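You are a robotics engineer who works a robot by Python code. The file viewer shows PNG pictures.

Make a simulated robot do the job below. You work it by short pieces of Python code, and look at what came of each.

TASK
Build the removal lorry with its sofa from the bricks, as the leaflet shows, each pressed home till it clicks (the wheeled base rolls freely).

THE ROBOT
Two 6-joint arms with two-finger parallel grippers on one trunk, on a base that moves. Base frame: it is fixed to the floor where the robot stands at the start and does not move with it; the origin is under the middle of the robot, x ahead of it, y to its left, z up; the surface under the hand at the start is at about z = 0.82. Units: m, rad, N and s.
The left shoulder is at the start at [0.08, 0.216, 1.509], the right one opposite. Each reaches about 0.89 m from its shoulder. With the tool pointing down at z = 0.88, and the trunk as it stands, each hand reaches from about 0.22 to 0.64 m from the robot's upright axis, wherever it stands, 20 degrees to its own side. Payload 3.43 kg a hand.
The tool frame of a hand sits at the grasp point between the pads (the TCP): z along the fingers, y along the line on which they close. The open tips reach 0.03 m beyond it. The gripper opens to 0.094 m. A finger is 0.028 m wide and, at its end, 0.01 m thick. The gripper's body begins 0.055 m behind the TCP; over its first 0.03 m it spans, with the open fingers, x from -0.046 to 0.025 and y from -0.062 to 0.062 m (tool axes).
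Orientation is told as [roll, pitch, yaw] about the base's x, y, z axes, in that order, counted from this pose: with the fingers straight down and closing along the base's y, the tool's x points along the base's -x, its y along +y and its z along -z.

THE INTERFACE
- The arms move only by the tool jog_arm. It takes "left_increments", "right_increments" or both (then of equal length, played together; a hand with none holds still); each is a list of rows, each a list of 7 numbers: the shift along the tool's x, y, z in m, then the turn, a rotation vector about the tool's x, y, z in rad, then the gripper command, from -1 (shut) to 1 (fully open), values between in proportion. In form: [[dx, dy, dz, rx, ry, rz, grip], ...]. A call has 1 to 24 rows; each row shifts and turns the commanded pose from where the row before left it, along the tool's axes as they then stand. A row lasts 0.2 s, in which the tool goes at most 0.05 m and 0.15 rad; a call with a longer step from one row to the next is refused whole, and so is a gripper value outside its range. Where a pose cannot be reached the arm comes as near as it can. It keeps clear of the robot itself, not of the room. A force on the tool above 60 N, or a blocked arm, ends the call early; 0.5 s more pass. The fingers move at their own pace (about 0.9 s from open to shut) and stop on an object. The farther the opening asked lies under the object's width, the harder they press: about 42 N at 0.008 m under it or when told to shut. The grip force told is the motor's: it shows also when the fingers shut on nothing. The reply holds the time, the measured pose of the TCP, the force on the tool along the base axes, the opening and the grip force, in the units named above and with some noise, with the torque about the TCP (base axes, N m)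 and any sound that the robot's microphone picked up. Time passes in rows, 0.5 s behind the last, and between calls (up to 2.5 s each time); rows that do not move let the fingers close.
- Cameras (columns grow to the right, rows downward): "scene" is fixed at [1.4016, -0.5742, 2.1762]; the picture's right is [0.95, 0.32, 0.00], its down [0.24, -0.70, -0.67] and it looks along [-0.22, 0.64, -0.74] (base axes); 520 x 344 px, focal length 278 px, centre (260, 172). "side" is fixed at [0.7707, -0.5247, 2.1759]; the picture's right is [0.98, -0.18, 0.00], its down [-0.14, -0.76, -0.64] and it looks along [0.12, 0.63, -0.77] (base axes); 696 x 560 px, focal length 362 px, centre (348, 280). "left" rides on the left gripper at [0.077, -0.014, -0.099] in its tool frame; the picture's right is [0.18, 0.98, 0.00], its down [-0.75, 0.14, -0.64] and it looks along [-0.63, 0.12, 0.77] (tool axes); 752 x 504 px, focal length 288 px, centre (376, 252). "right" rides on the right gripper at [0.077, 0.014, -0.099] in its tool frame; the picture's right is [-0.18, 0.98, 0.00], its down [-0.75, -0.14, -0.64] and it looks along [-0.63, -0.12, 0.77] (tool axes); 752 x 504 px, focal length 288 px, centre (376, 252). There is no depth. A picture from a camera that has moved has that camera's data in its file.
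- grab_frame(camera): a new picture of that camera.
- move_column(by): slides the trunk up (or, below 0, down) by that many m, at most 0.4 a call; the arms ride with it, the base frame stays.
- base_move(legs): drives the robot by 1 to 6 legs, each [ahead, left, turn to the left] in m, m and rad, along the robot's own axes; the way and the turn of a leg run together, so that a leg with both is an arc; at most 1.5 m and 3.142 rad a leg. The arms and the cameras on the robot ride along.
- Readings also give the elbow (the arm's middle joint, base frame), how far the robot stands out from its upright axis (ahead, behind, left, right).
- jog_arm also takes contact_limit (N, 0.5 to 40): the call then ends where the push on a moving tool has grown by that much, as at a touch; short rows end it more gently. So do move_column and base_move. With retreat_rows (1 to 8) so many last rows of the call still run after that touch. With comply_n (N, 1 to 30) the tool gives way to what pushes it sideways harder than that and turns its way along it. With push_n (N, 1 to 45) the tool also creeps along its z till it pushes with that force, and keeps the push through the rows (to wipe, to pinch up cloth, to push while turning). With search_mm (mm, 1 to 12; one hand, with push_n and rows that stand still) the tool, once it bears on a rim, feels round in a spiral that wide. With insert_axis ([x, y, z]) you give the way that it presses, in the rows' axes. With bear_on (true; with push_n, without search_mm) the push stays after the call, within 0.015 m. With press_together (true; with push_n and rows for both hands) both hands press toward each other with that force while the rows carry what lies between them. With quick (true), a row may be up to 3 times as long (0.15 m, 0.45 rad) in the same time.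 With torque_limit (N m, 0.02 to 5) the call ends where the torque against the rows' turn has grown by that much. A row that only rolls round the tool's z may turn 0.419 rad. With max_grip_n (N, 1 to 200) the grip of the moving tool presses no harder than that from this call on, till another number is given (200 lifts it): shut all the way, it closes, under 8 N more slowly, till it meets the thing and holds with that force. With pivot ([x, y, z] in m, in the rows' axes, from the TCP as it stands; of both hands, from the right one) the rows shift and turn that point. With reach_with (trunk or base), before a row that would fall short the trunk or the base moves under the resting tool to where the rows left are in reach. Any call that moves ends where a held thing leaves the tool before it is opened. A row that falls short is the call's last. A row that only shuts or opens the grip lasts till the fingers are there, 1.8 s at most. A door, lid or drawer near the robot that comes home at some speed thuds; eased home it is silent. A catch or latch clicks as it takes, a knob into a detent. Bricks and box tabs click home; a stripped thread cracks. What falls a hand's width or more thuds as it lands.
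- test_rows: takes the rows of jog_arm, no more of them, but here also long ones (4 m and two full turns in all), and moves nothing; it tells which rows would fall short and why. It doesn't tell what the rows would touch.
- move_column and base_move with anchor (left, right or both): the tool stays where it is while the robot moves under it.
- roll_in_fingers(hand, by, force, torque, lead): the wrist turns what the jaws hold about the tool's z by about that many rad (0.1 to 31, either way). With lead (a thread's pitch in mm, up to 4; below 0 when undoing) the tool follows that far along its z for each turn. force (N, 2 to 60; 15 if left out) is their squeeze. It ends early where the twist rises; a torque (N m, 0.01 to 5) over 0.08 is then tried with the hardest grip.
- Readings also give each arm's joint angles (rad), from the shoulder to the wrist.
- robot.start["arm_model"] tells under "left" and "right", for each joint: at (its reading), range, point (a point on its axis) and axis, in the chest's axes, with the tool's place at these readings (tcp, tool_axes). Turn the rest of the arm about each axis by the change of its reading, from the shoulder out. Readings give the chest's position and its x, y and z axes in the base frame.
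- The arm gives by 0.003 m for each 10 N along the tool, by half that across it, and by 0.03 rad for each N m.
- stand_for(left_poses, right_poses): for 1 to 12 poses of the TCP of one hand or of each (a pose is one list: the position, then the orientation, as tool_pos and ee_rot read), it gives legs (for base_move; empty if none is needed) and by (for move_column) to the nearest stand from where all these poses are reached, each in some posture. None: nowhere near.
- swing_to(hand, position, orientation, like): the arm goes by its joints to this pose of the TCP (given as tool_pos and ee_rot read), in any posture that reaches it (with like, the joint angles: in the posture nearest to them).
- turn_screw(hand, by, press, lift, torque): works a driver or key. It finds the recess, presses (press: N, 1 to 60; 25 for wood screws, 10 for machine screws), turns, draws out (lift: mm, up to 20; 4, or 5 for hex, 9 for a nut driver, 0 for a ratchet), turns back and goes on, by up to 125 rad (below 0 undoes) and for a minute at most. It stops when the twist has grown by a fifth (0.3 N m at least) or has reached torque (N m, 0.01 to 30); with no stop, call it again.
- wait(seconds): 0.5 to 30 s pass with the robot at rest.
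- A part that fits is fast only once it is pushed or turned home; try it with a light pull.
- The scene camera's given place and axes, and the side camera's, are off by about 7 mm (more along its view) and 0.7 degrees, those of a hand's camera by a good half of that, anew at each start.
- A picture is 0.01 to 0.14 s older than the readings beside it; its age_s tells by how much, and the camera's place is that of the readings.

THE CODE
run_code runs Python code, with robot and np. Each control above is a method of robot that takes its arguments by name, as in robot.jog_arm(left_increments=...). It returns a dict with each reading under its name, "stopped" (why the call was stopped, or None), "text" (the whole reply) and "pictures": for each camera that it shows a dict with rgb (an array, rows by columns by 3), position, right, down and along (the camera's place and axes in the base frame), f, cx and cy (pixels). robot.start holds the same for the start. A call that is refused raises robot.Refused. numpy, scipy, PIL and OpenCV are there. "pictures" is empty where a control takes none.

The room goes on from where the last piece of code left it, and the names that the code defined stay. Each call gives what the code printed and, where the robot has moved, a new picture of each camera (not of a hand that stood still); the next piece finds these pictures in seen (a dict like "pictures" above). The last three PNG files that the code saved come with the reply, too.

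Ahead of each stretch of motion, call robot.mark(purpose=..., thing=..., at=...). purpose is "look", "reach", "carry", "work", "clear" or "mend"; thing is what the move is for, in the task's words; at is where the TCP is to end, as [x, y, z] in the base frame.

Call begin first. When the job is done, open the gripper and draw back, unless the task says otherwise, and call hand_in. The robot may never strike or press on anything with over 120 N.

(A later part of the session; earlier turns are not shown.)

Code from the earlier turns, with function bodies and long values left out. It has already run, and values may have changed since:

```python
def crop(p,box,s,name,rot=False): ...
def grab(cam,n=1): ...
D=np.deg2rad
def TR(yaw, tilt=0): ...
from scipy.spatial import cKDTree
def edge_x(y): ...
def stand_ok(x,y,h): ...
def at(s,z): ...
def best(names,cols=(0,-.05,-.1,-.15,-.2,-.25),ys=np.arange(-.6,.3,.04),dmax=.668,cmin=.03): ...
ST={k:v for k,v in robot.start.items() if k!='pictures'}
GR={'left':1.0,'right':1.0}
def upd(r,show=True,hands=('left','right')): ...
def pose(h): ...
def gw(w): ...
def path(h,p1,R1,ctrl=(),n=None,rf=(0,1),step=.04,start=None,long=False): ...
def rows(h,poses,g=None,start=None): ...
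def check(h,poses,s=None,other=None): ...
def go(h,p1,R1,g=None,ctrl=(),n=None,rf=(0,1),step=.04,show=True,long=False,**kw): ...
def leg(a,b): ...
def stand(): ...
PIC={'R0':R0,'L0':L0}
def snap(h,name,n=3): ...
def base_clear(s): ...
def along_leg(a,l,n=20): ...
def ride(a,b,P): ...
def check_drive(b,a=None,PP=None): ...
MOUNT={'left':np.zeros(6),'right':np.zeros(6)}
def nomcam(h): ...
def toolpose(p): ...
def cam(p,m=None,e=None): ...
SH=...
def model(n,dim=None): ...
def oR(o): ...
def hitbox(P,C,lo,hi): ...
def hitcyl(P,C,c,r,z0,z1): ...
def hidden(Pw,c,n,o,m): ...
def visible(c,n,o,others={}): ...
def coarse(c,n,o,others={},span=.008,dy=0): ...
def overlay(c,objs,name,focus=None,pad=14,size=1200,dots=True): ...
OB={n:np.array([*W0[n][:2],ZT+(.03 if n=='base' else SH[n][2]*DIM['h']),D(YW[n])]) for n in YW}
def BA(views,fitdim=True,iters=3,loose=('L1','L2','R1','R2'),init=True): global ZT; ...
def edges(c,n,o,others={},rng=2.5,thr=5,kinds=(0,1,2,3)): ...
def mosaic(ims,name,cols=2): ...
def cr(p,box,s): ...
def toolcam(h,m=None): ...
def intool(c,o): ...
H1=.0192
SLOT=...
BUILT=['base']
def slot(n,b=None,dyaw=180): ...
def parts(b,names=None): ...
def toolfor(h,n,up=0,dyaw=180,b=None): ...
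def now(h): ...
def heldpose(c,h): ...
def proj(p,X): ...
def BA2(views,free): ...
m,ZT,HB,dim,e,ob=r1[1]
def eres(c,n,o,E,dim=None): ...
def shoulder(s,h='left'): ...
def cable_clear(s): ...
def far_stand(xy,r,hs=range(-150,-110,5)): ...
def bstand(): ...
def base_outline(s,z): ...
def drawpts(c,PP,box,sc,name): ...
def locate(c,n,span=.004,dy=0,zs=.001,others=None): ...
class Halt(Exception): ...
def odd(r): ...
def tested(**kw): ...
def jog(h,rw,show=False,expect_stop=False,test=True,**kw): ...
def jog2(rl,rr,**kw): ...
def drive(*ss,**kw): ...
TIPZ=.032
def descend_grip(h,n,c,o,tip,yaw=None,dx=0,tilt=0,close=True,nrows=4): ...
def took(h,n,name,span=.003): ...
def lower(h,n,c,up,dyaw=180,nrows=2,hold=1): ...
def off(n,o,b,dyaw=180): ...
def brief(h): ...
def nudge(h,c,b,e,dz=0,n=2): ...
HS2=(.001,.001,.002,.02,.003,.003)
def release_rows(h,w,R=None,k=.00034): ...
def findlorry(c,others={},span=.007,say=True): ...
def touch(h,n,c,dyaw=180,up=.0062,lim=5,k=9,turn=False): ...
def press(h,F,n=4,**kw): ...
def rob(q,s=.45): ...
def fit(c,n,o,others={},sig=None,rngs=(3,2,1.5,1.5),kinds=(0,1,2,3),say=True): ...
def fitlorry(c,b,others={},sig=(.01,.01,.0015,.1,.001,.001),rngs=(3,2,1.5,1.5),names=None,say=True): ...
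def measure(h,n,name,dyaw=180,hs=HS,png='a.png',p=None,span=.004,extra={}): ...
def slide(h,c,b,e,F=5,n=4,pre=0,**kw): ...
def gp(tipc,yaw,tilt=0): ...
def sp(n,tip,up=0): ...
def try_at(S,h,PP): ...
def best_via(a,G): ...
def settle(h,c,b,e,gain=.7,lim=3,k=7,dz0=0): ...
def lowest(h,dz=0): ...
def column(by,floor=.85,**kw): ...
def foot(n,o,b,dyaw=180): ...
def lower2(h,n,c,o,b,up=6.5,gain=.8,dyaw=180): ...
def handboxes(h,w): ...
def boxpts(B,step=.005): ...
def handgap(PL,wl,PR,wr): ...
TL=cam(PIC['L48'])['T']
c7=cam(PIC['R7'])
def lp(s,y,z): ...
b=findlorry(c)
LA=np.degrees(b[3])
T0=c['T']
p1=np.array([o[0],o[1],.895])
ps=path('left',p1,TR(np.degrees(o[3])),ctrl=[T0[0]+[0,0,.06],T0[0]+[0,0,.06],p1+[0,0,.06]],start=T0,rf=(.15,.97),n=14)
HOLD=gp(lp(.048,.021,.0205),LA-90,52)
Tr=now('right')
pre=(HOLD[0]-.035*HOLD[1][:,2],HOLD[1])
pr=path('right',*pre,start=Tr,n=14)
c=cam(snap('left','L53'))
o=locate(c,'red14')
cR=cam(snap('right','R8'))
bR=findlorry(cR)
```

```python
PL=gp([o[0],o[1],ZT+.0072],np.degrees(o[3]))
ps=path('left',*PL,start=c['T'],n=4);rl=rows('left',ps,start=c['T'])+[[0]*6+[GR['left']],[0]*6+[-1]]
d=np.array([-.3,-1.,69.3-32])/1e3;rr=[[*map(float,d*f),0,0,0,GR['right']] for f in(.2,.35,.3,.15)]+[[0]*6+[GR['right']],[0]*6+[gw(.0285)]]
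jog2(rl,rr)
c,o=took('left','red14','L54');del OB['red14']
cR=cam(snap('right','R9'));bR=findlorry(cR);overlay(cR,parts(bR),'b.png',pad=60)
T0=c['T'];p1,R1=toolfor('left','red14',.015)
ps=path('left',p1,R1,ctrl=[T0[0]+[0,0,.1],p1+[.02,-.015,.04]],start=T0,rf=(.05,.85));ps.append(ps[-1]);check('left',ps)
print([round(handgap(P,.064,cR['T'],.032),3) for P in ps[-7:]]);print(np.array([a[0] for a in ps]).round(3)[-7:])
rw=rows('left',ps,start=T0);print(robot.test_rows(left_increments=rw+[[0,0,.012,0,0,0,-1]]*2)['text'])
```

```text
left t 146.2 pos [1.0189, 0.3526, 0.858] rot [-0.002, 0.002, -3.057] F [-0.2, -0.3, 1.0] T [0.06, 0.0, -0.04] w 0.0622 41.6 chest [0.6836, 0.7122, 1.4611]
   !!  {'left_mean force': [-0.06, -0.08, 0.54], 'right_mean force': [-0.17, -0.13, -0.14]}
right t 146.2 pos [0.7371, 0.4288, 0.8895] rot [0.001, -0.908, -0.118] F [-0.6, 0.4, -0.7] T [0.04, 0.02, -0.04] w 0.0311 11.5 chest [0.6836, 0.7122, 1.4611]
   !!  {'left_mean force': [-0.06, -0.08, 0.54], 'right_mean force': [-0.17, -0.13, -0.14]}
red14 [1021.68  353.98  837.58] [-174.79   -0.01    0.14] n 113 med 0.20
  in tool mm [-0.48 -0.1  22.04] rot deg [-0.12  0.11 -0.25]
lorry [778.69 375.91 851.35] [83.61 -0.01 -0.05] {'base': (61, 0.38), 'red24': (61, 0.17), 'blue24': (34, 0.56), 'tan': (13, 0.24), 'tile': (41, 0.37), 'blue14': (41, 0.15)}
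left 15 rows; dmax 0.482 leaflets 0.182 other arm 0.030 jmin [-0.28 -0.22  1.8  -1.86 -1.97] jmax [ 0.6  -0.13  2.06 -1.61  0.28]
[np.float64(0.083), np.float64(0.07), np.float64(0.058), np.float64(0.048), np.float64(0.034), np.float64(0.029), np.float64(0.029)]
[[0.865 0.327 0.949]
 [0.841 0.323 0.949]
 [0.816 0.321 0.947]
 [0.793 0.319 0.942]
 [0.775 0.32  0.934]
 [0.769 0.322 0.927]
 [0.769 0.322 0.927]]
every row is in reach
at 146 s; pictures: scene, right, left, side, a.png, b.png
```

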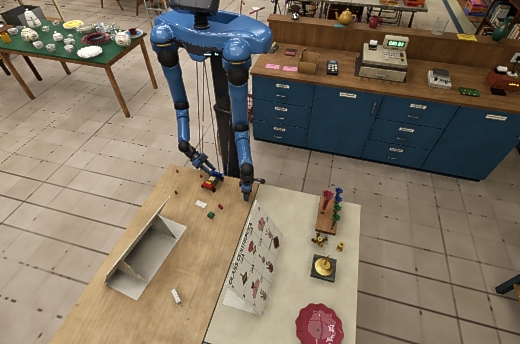

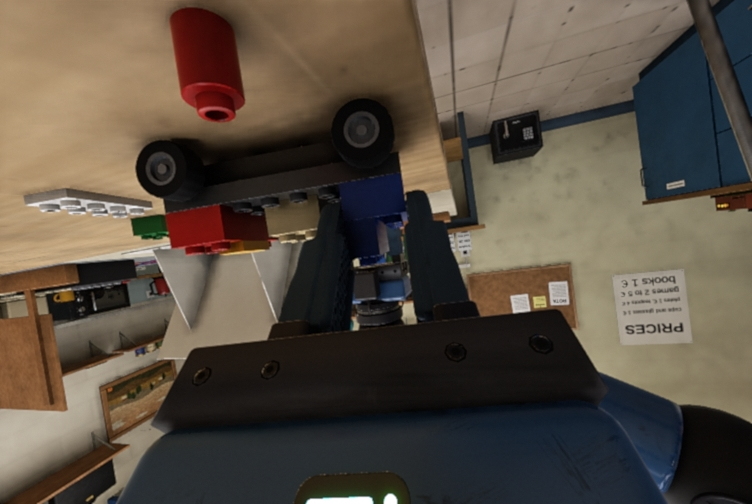

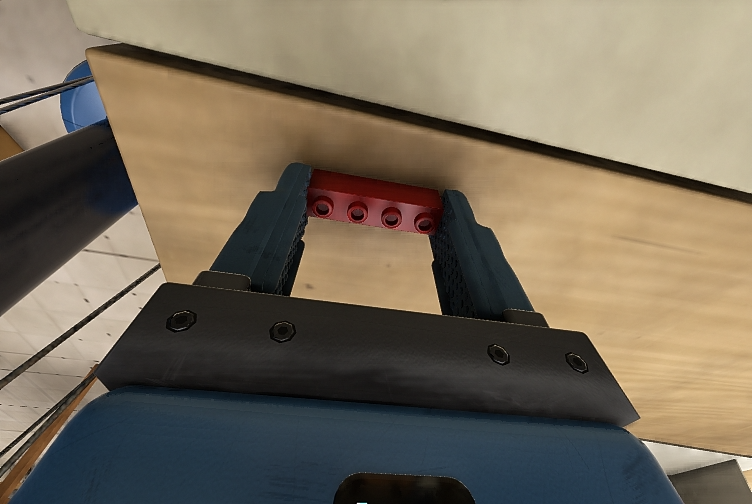

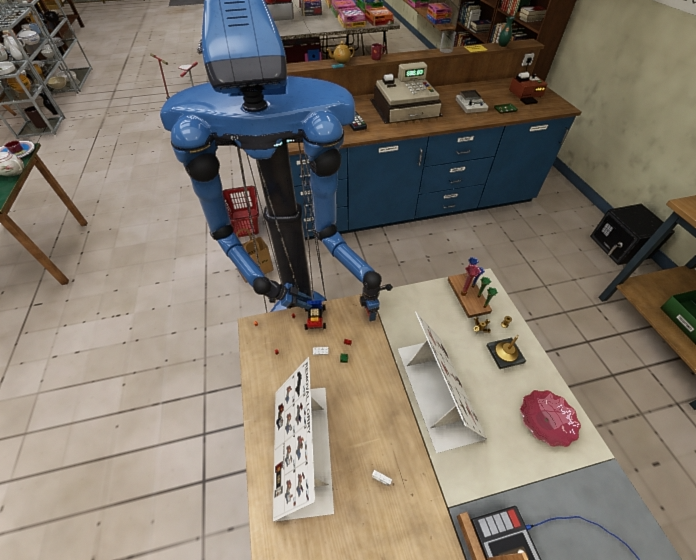

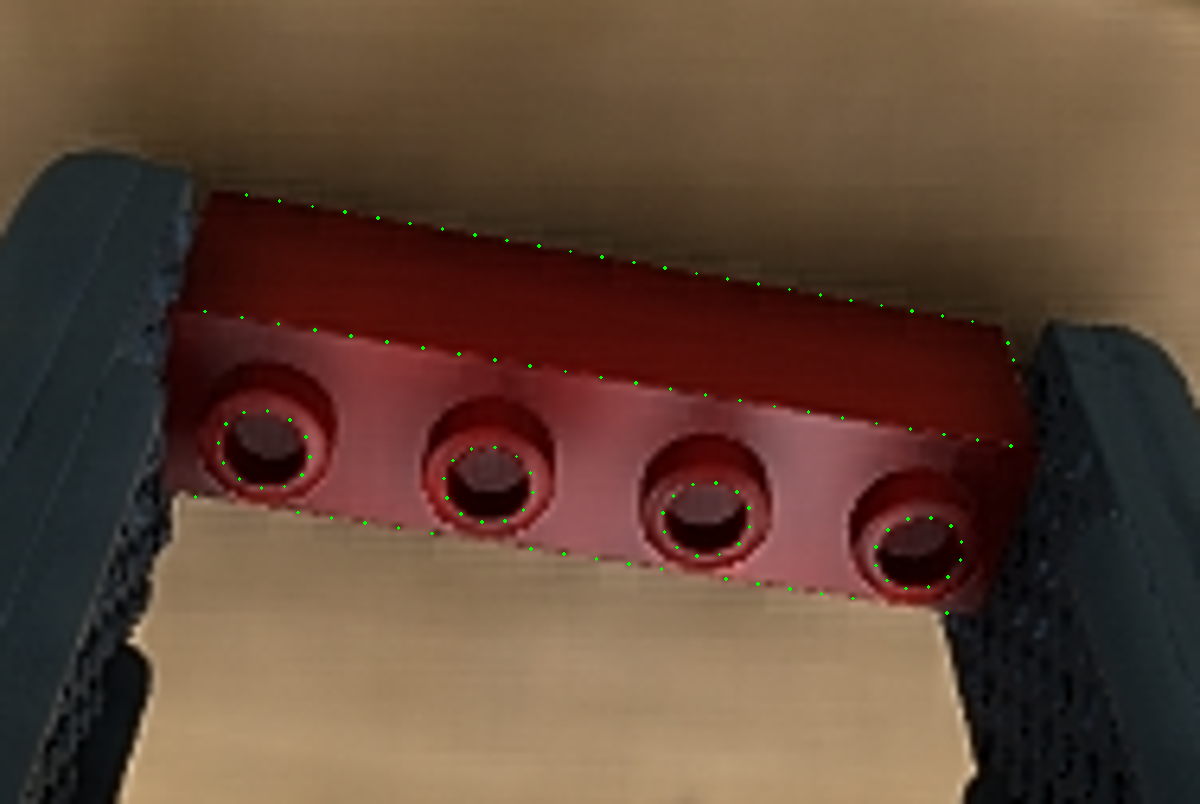

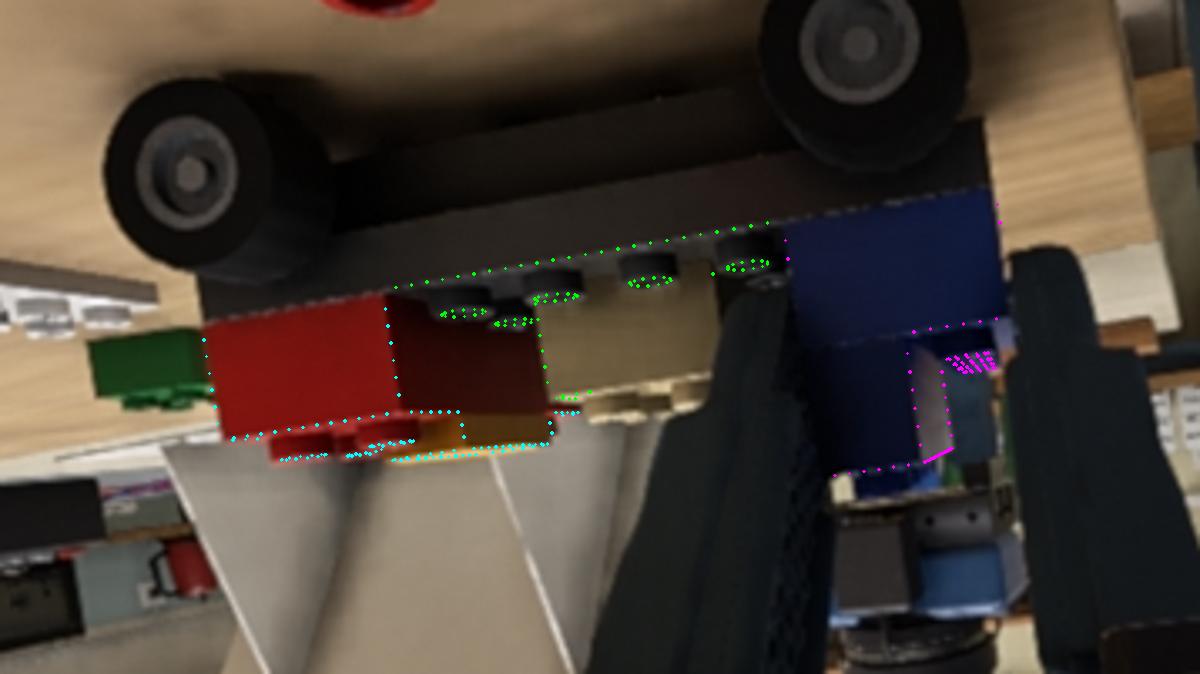

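```python
_visible=visible
def visible(c,n,o,others={}):
    V,Pw,Tw,K,uv=_visible(c,n,o,others)
    if 'other' in c:
        oh,(t,R),w=c['other'];Q=(Pw-t)@R;C=(c['position']-t)@R
        if np.linalg.norm(C)<.4:
            for lo,hi in handboxes(oh,w)[:8]: V=V&~hitbox(Q,C,np.array(lo)-.003,np.array(hi)+.003)
    return V,Pw,Tw,K,uv
def snap(h,name,n=3):
    oh='right' if h=='left' else 'left'
    p=grab(h,n);p.update(hand=h,tcp=pose(h),w=ST[h+'_grip_width'],other=(oh,pose(oh),ST[oh+'_grip_width']));PIC[name]=p;return p
robot.mark(purpose='carry',thing='red 1x4 brick (sofa back)',at=toolfor('left','red14')[0].tolist())
jog('left',rw);brief('right')
c,o,b=measure('left','red14','L55',span=.007)
lower2('left','red14',c,o,b,up=8.5)
c,o,b=measure('left','red14','L56')
```

```text
left t 149.4 pos [0.7659, 0.3233, 0.9254] rot [-0.002, -0.01, -1.693] F [0.3, 0.3, -0.3] T [0.0, -0.01, 0.0] w 0.0622 41.6 chest [0.6836, 0.7122, 1.4611]
right t 149.4 pos [0.7371, 0.4287, 0.8895] rot [0.003, -0.908, -0.118] F [-0.2, 0.8, -0.4] T [0.01, -0.03, 0.0] w 0.0311 11.7 chest [0.6836, 0.7122, 1.4611]
red14 [764.65 322.48 904.09] [-96.81  -0.03  -0.35] n 111 med 0.14
  in tool mm [-0.5  -0.13 21.92] rot deg [-0.12  0.13 -0.24]
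lorry [774.63 376.64 850.06] [83.4  -0.01  0.  ] {'base': (127, 0.28), 'red24': (65, 0.21), 'tan': (114, 0.15), 'tile': (42, 0.13)}
  part minus slot (lorry axes) mm [ 0.95  3.69 15.63] foot [ 0.83  3.7  15.63] rot deg [ 0.04  0.35 -0.22]
left t 150.3 pos [0.7688, 0.3214, 0.9182] rot [-0.002, -0.008, -1.693] F [-0.3, 1.4, 0.6] T [-0.01, 0.01, 0.01] w 0.0622 41.9 chest [0.6836, 0.7121, 1.4611]
red14 [769.08 322.66 897.17] [-96.82  -0.02  -0.23] n 114 med 0.15
  in tool mm [-0.43 -0.15 21.81] rot deg [-0.12  0.15 -0.18]
lorry [776.43 376.74 850.78] [83.46 -0.03 -0.  ] {'base': (129, 0.29), 'red24': (60, 0.16), 'tan': (108, 0.17), 'tile': (28, 0.13)}
  part minus slot (lorry axes) mm [1.34 1.12 7.99] foot [1.26 1.14 7.99] rot deg [ 0.06  0.23 -0.28]
at 150 s; pictures: scene, left, side, a.png
```

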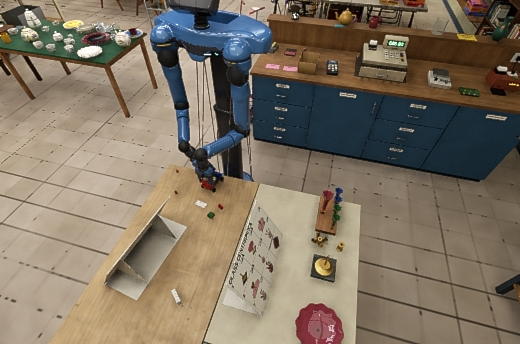

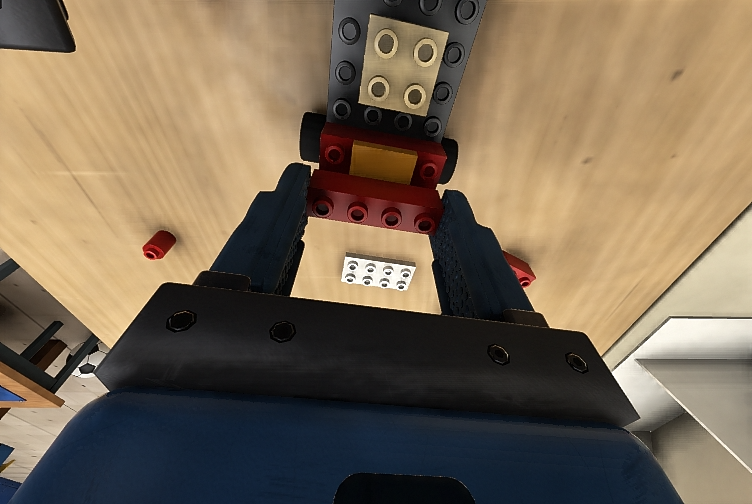

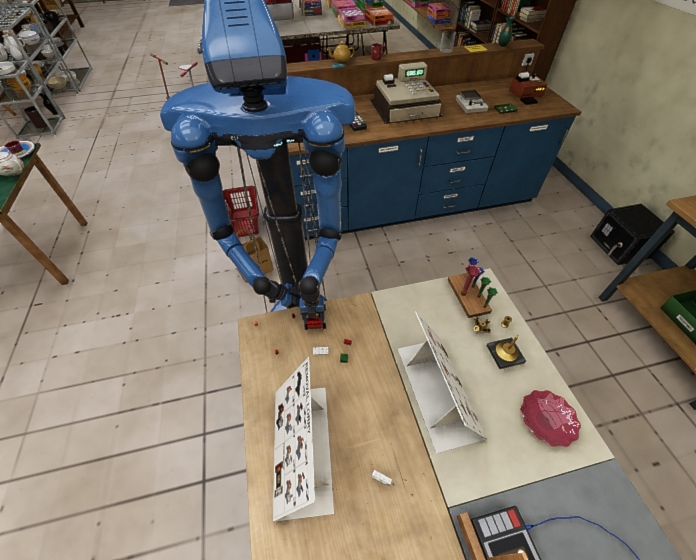

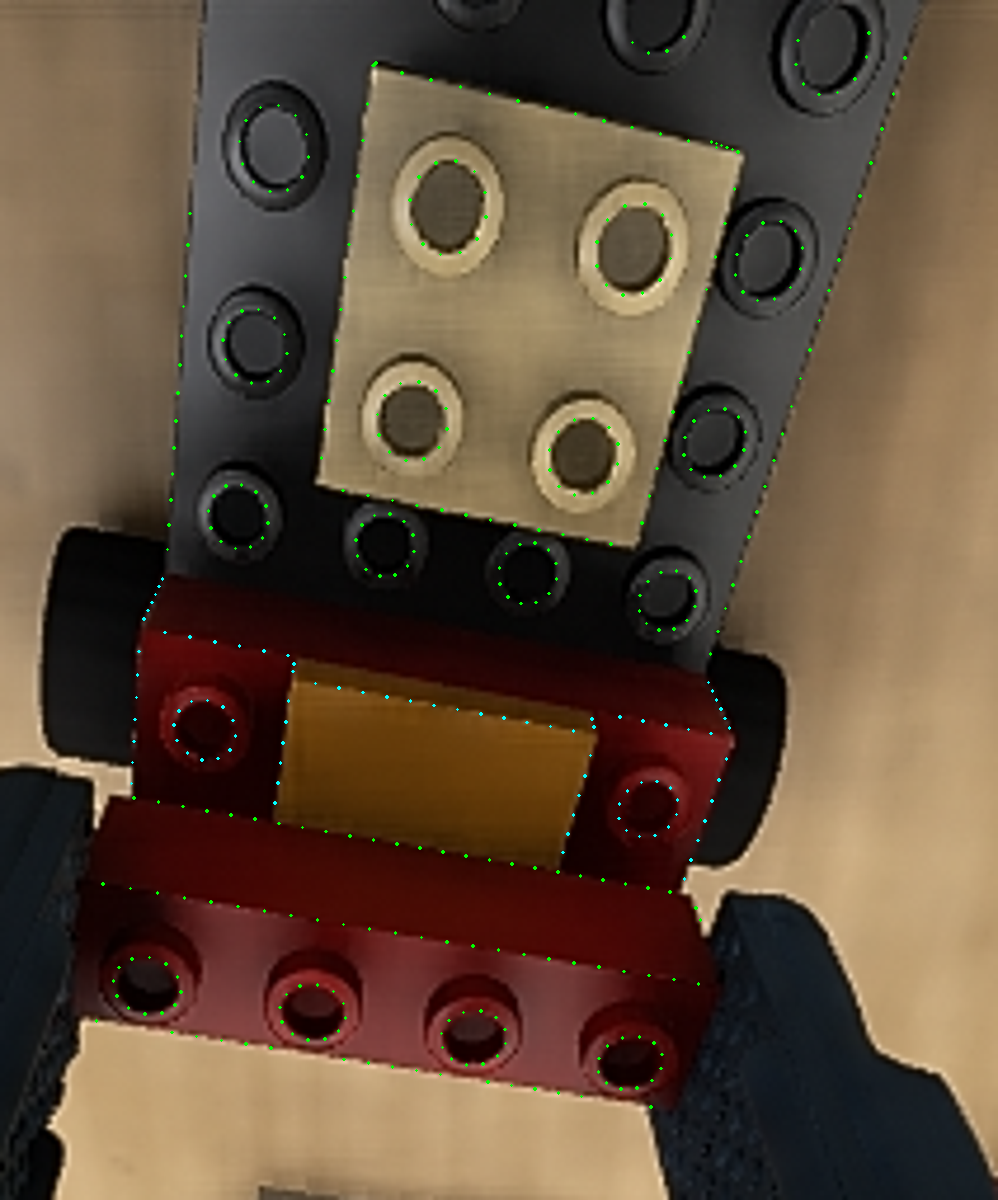

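```python
robot.mark(purpose='work',thing='red 1x4 brick (sofa back)',at=toolfor('left','red14')[0].tolist())
settle('left',c,b,[1.35,1.05],gain=1,k=9)
c,o,b=measure('left','red14','L57')
crop(snap('right','R10'),(130,130,420,330),4,'b.png',True)
```

```text
left t 152.6 pos [0.7696, 0.3199, 0.9139] rot [-0.002, -0.01, -1.693] F [0.7, -0.8, 0.7] T [0.02, 0.0, -0.02] w 0.0622 41.6 chest [0.6835, 0.7121, 1.4611]
   !! stopped in row 9 (left hand): the force on the tool changed by as much as was asked; the commanded pose now li {}
red14 [769.31 320.84 892.32] [-96.9   -0.08  -0.28] n 101 med 0.14
  in tool mm [-0.52 -0.13 21.93] rot deg [-0.12  0.16 -0.21]
lorry [775.31 377.17 849.6 ] [83.43 -0.04 -0.01] {'base': (123, 0.28), 'red24': (61, 0.17), 'tan': (108, 0.2), 'tile': (40, 0.13)}
  part minus slot (lorry axes) mm [-0.73 -0.51  4.33] foot [-0.83 -0.47  4.33] rot deg [ 0.12  0.29 -0.33]
at 153 s; pictures: scene, left, side, a.png, b.png
```

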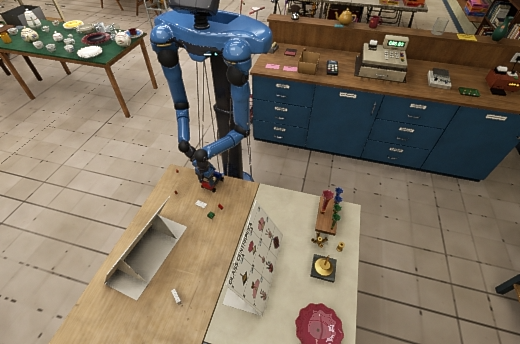

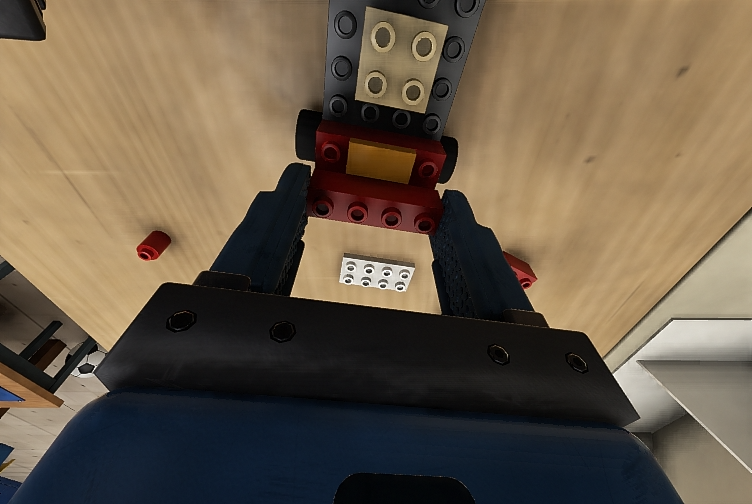

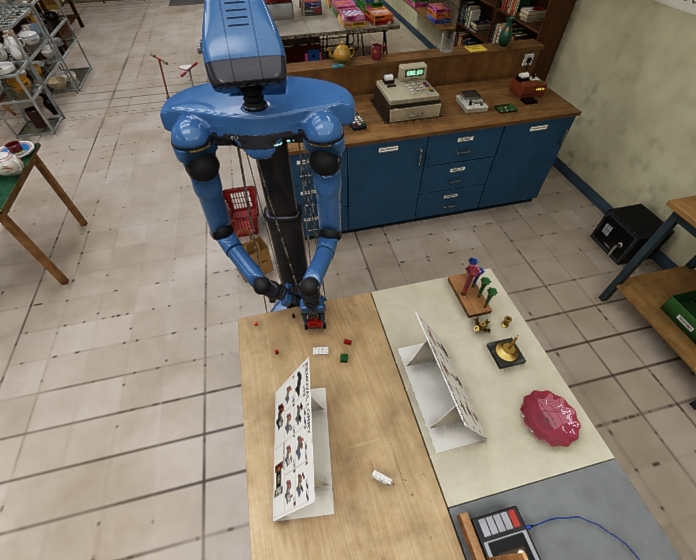

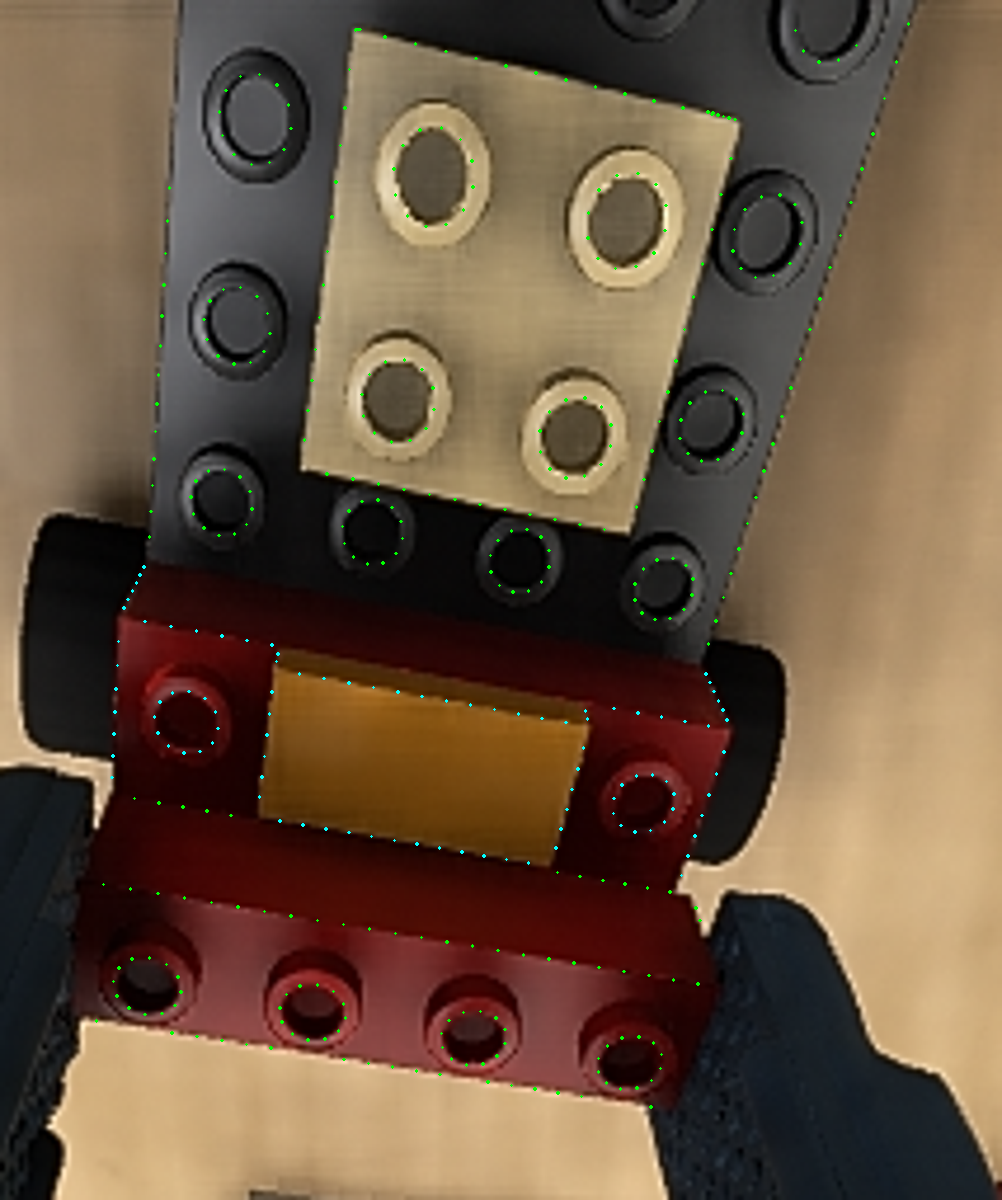

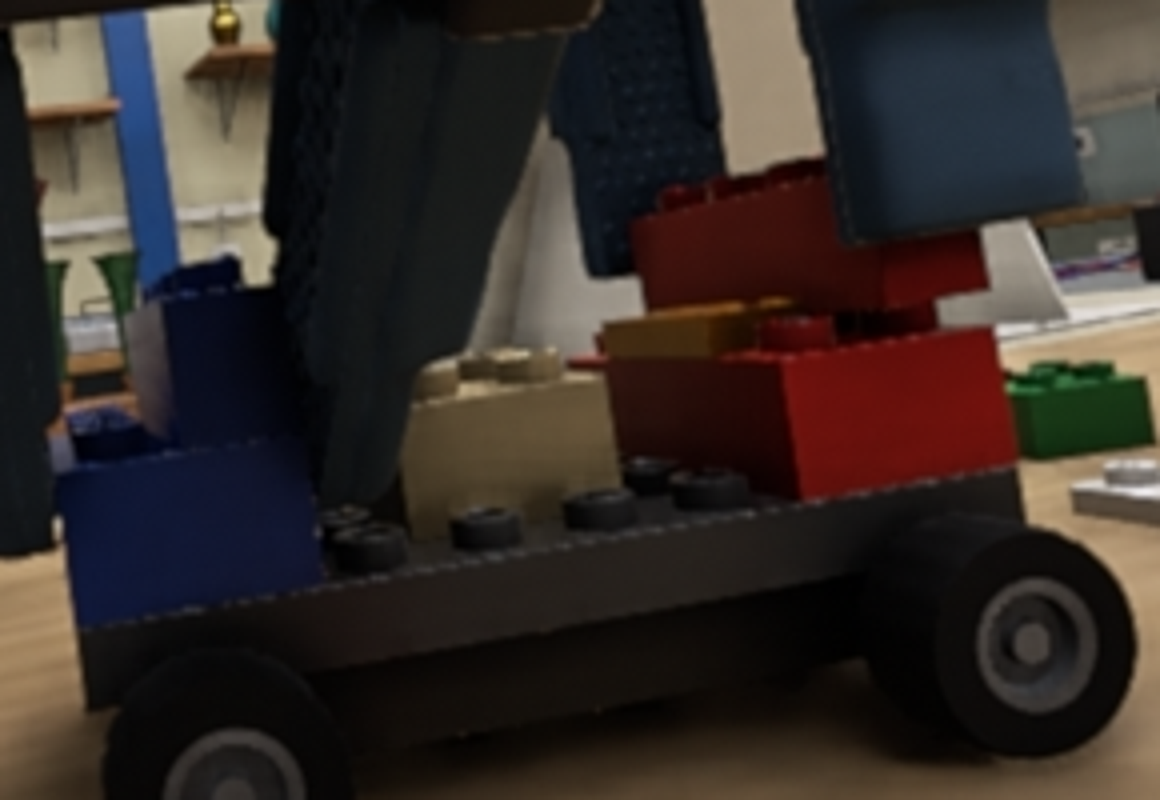

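```python
slide('left',c,b,[1.35,.75],F=4,n=4);brief('right')
c,o,b=measure('left','red14','L58')
e=foot('red14',o,b)
if e[2]<3.7 and np.linalg.norm(e[:2])<.5:
    press('left',20,5);brief('right')
    c,o,b=measure('left','red14','L59',hs=HS2)
crop(snap('right','R11'),(130,130,420,330),4,'b.png',True)
```

```text
left t 153.9 pos [0.7695, 0.3215, 0.9139] rot [0.001, -0.01, -1.693] F [0.9, -1.1, 5.5] T [-0.02, -0.2, -0.07] w 0.0622 42.1 chest [0.6828, 0.7112, 1.4607]
right t 153.9 pos [0.7371, 0.4292, 0.8895] rot [0.003, -0.908, -0.118] F [-0.2, 1.3, -0.1] T [0.04, -0.02, 0.02] w 0.0311 11.6 chest [0.6828, 0.7112, 1.4607]
red14 [767.96 320.96 892.6 ] [-96.93   0.26  -0.5 ] n 100 med 0.15
  in tool mm [-0.54 -0.12 21.95] rot deg [-0.12  0.17 -0.18]
lorry [774.2  376.99 850.04] [83.45 -0.04 -0.01] {'base': (123, 0.27), 'red24': (61, 0.15), 'tan': (108, 0.17), 'tile': (40, 0.12)}
  part minus slot (lorry axes) mm [-0.46 -0.22  4.16] foot [-0.64 -0.29  4.17] rot deg [-0.22  0.51 -0.38]
at 154 s; pictures: scene, side, a.png, b.png
```

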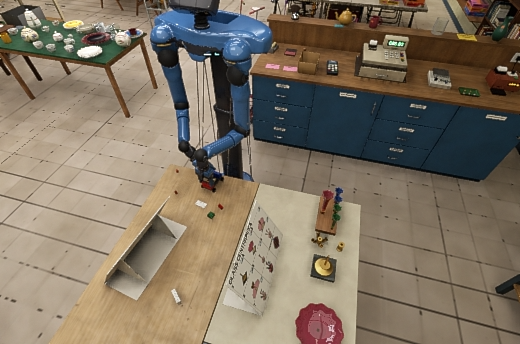

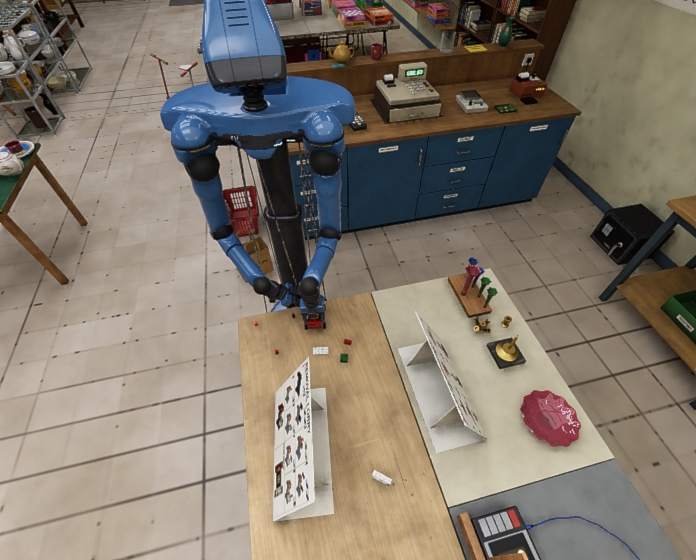

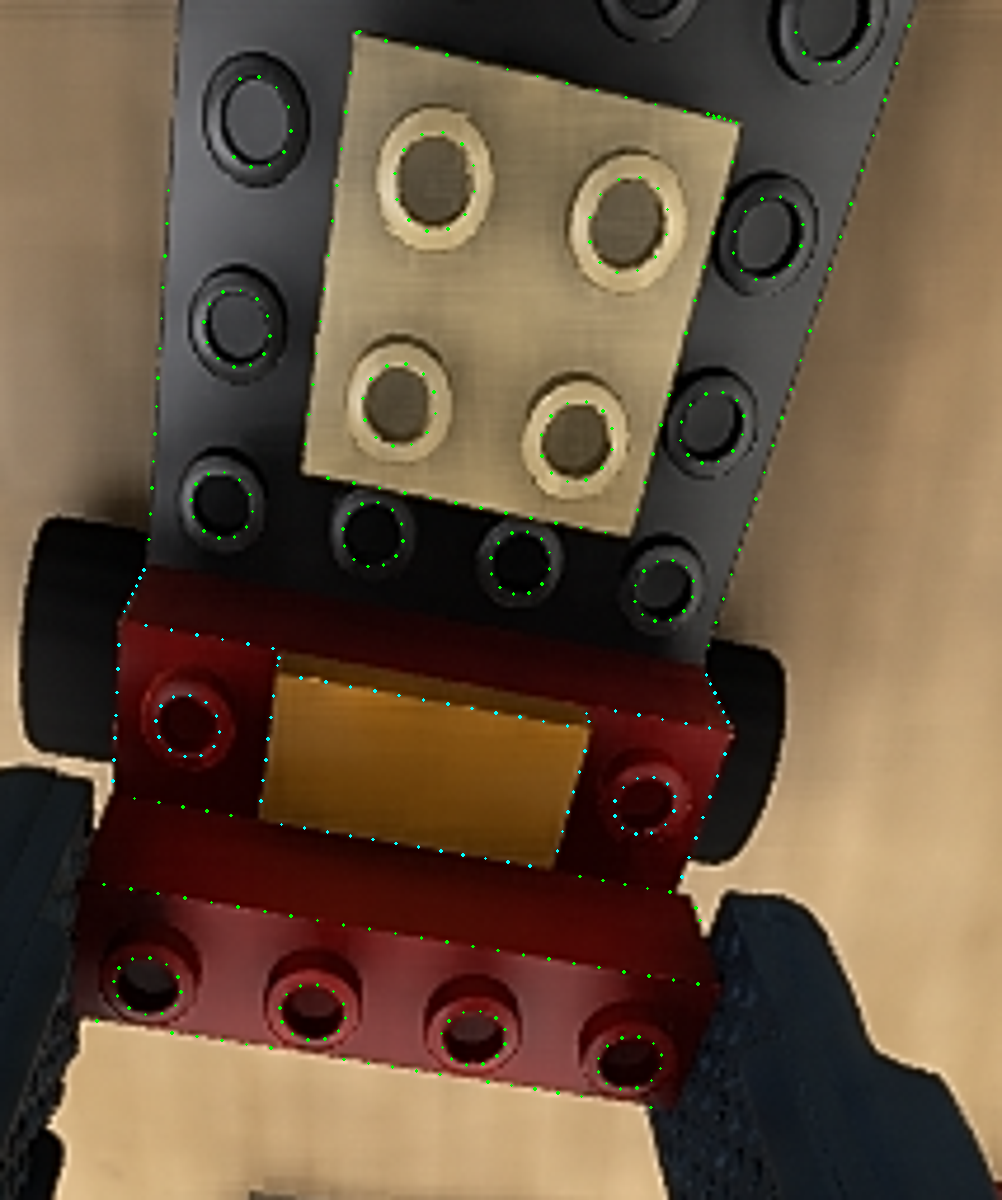

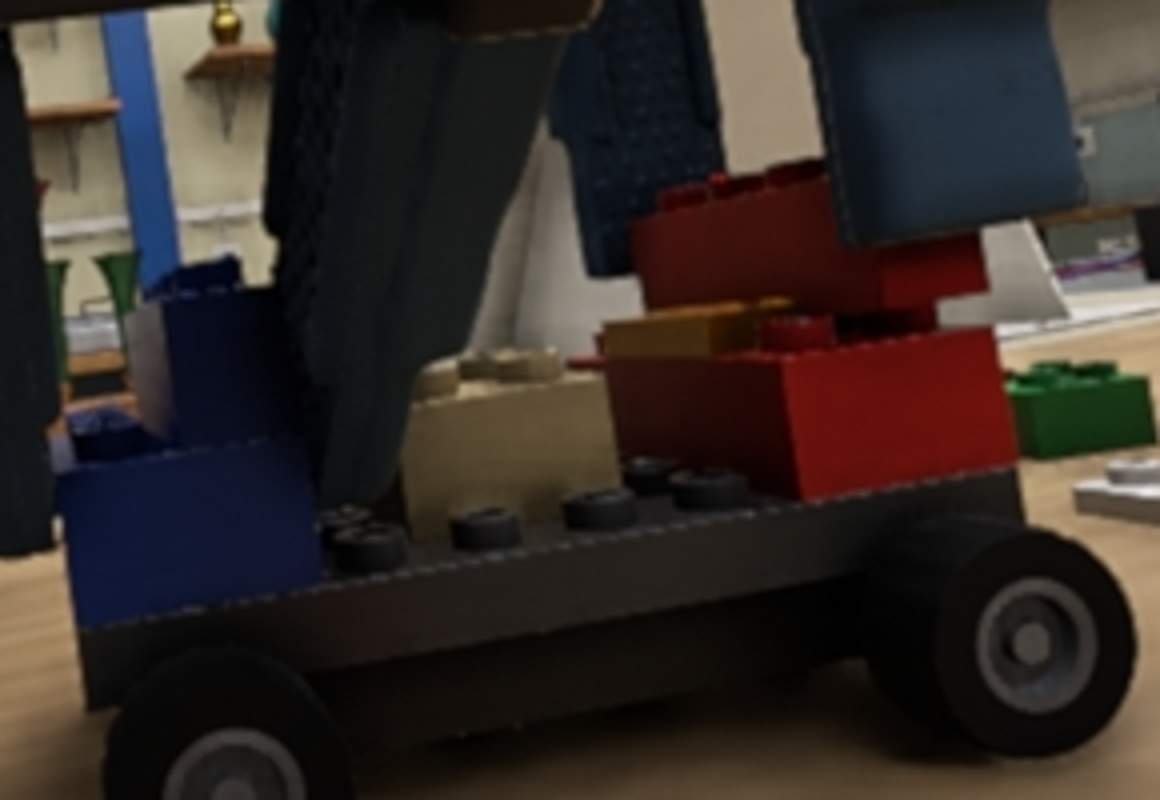

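```python
slide('left',c,b,[1.2,.45],F=3,n=3);brief('right')
c,o,b=measure('left','red14','L59')
e=foot('red14',o,b)
if e[2]<3.7 and np.linalg.norm(e[:2])<.5:
    press('left',20,5);brief('right')
    c,o,b=measure('left','red14','L60',hs=HS2)
crop(snap('right','R12'),(130,130,420,330),4,'b.png',True)
```

```text
left t 155.1 pos [0.7693, 0.3223, 0.9135] rot [-0.002, -0.013, -1.692] F [1.2, -2.3, 3.2] T [-0.11, -0.06, 0.06] w 0.0622 42.1 chest [0.6829, 0.7111, 1.4606]
right t 155.1 pos [0.7378, 0.4301, 0.8903] rot [0.003, -0.908, -0.118] F [0.6, 2.4, -0.2] T [0.03, -0.03, 0.04] w 0.0311 11.9 chest [0.6829, 0.7111, 1.4606]
red14 [768.59 322.13 892.52] [-96.7    0.04  -0.49] n 100 med 0.14
  in tool mm [-0.55 -0.12 21.97] rot deg [-0.12  0.18 -0.21]
lorry [774.85 377.59 850.81] [83.49 -0.02 -0.01] {'base': (123, 0.23), 'red24': (59, 0.22), 'tan': (108, 0.2), 'tile': (28, 0.14)}
  part minus slot (lorry axes) mm [ 0.09 -0.08  3.31] foot [-0.07 -0.09  3.31] rot deg [-0.02  0.5  -0.19]
left t 156.2 pos [0.7688, 0.3212, 0.9109] rot [-0.002, -0.009, -1.692] F [3.6, -0.9, 19.6] T [0.08, -0.01, -0.02] w 0.0622 42.3 chest [0.6837, 0.7132, 1.4607]
   !!  {'left_mean force': [3.62, -1.32, 13.63], 'right_mean force': [-0.43, 1.12, -0.14], 'heard': 'click'}
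right t 156.2 pos [0.738, 0.4304, 0.8904] rot [0.005, -0.907, -0.123] F [0.0, 0.0, 0.4] T [0.09, -0.03, -0.02] w 0.0311 12.2 chest [0.6837, 0.7132, 1.4607]
   !!  {'left_mean force': [3.62, -1.32, 13.63], 'right_mean force': [-0.43, 1.12, -0.14], 'heard': 'click'}
red14 [768.41 321.88 889.56] [-96.73   0.05  -0.3 ] n 90 med 0.15
  in tool mm [-0.59 -0.12 22.03] rot deg [-0.13  0.22 -0.26]
lorry [774.92 377.44 851.3 ] [83.3  -0.02 -0.  ] {'base': (122, 0.26), 'red24': (58, 0.23), 'tan': (108, 0.21), 'tile': (28, 0.13)}
  part minus slot (lorry axes) mm [-0.03 -0.03 -0.14] foot [-0.13 -0.04 -0.14] rot deg [-0.03  0.3  -0.03]
at 156 s; pictures: scene, left, side, a.png, b.png
```

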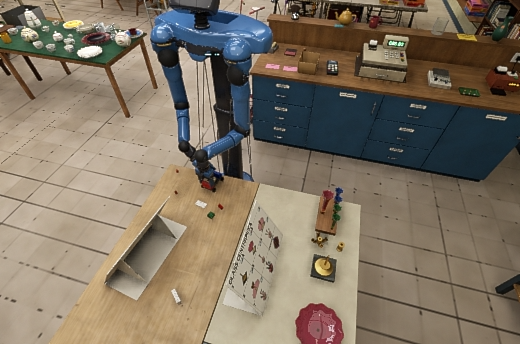

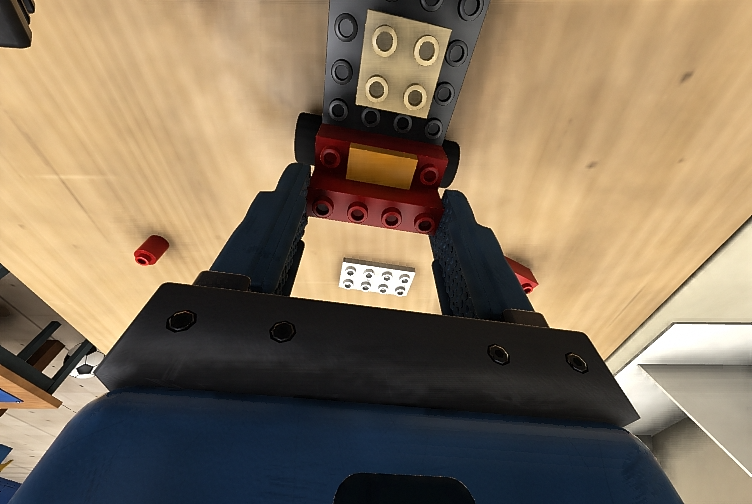

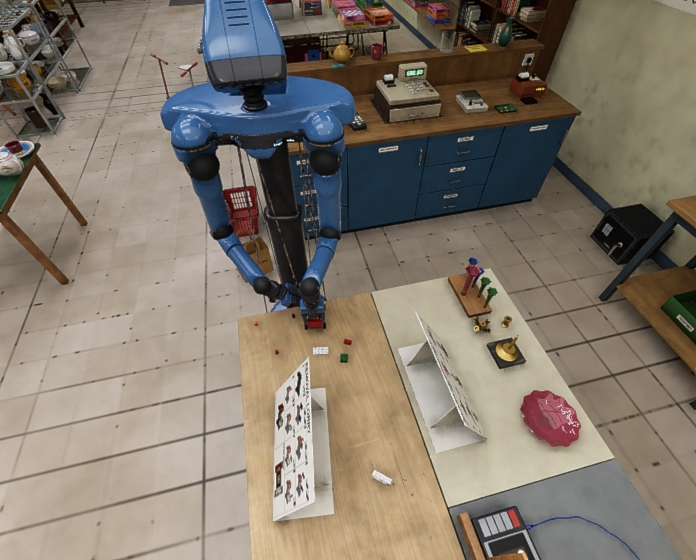

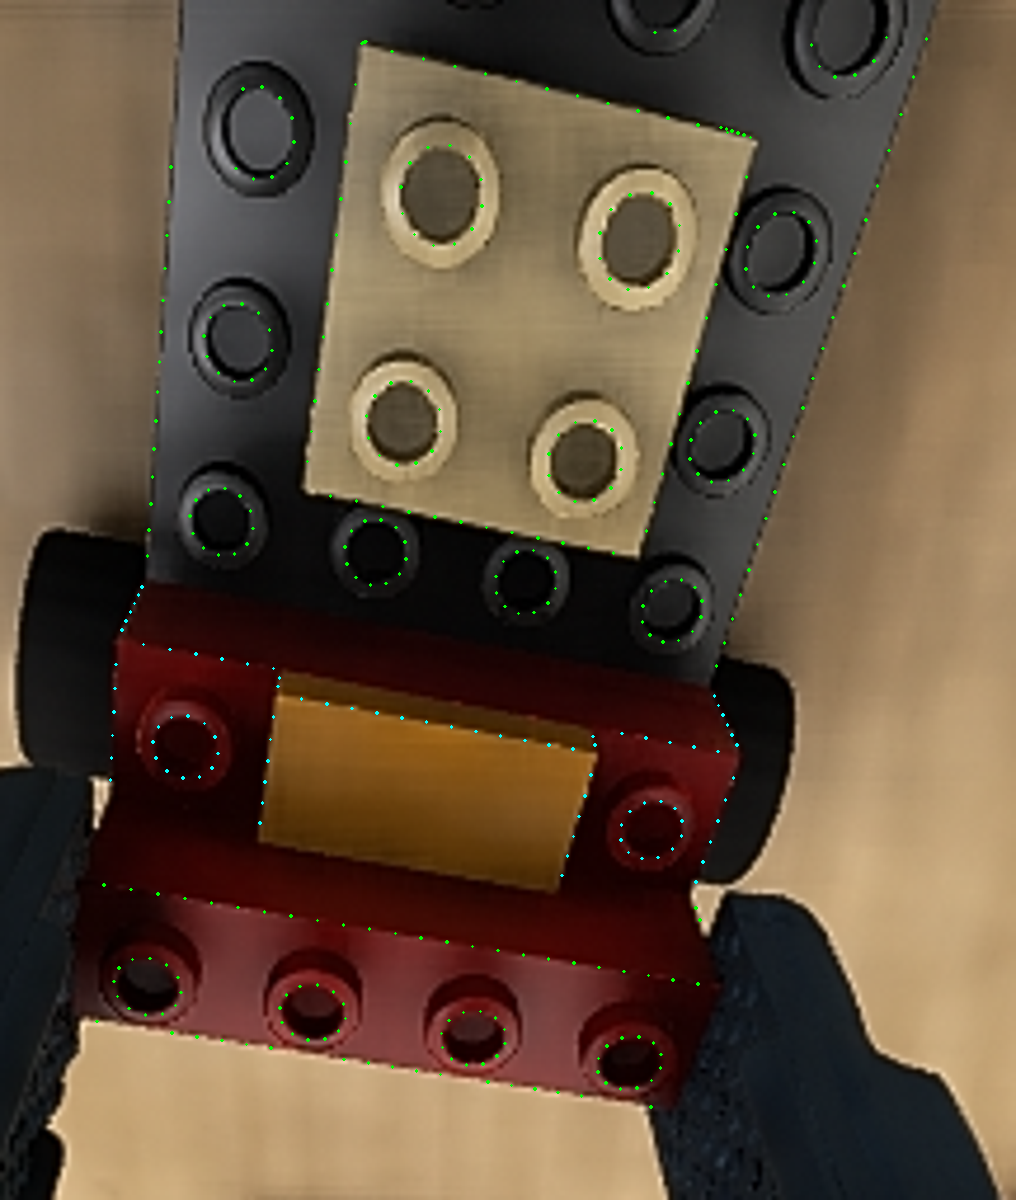

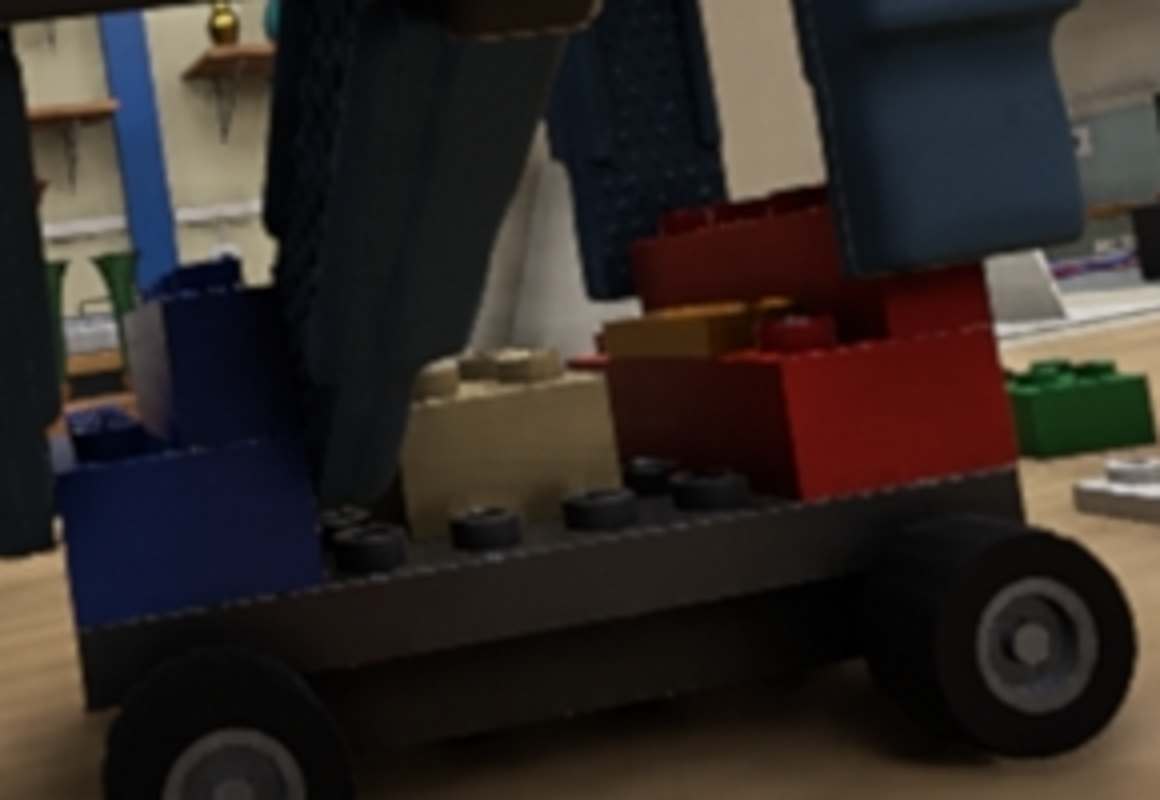

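```python
BUILT.append('red14')
SLOT['rr2'],SLOT['rr1']=(-.04,-.024,2),(-.04,.024,2)
LA=np.degrees(b[3]);TRt=pose('right')
print('gap when placing',[round(handgap(gp(sp('rr2',.009,up)+oR(b)@[.0085,0,0],LA-180),.026,TRt,.032),3) for up in(0,.015,.03)])
robot.mark(purpose='clear',thing='red 1x4 brick (sofa back)',at=(c['T'][0]+[0,0,.03]).tolist())
jog('left',release_rows('left',.076))
T0=now('left');OB['rr2'][3]=D(LA-180);o=OB['rr2']
P1=gp(o[:3]+oR(b)@[.0085,0,.028],LA-180)
ps=path('left',*P1,ctrl=[T0[0]+[0,0,.05],T0[0]+[0,-.03,.05],P1[0]+[0,0,.05]],start=T0,n=12);ps.append(ps[-1]);check('left',ps)
gaps=[round(handgap(P,.076,TRt,.032),3) for P in ps];print(gaps);print(np.array([a[0] for a in ps]).round(3)[:6]);assert min(gaps)>.02
robot.mark(purpose='reach',thing='red round brick (sofa arm)',at=(P1[0]-[0,0,.038]).tolist())
jog('left',rows('left',ps,[gw(.076)]*4+[gw(.032)]*9,start=T0))
c=cam(snap('left','L61'));o=locate(c,'rr2',zs=.0005);OB['rr2']=o[:4];overlay(c,{'rr2':o},'a.png',pad=30)
```

```text
gap when placing [np.float64(0.032), np.float64(0.038), np.float64(0.041)]
left t 157.4 pos [0.7681, 0.3223, 0.9083] rot [0.0, -0.008, -1.692] F [-0.1, 0.2, 0.8] T [-0.03, 0.04, 0.04] w 0.0765 0.0 chest [0.6831, 0.713, 1.4609]
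left 13 rows; dmax 0.587 leaflets 0.137 other arm 0.026 jmin [-0.56 -0.13  1.3  -1.86  0.28] jmax [-0.28  0.31  1.94 -1.61  0.56]
[np.float64(0.026), np.float64(0.03), np.float64(0.042), np.float64(0.054), np.float64(0.046), np.float64(0.045), np.float64(0.04), np.float64(0.041), np.float64(0.049), np.float64(0.057), np.float64(0.062), np.float64(0.062), np.float64(0.062)]
[[0.768 0.323 0.919]
 [0.765 0.319 0.936]
 [0.751 0.307 0.947]
 [0.732 0.296 0.95 ]
 [0.712 0.286 0.95 ]
 [0.691 0.277 0.947]]
left t 160.2 pos [0.5969, 0.2421, 0.8964] rot [0.002, 0.0, -1.691] F [0.1, 0.0, 0.5] T [0.01, 0.0, -0.04] w 0.0319 0.0 chest [0.6832, 0.7132, 1.461]
rr2 [595.52 237.95 837.95] [-96.7  -0.   -0. ] n 60 med 0.13
at 160 s; pictures: scene, left, side, a.png
```

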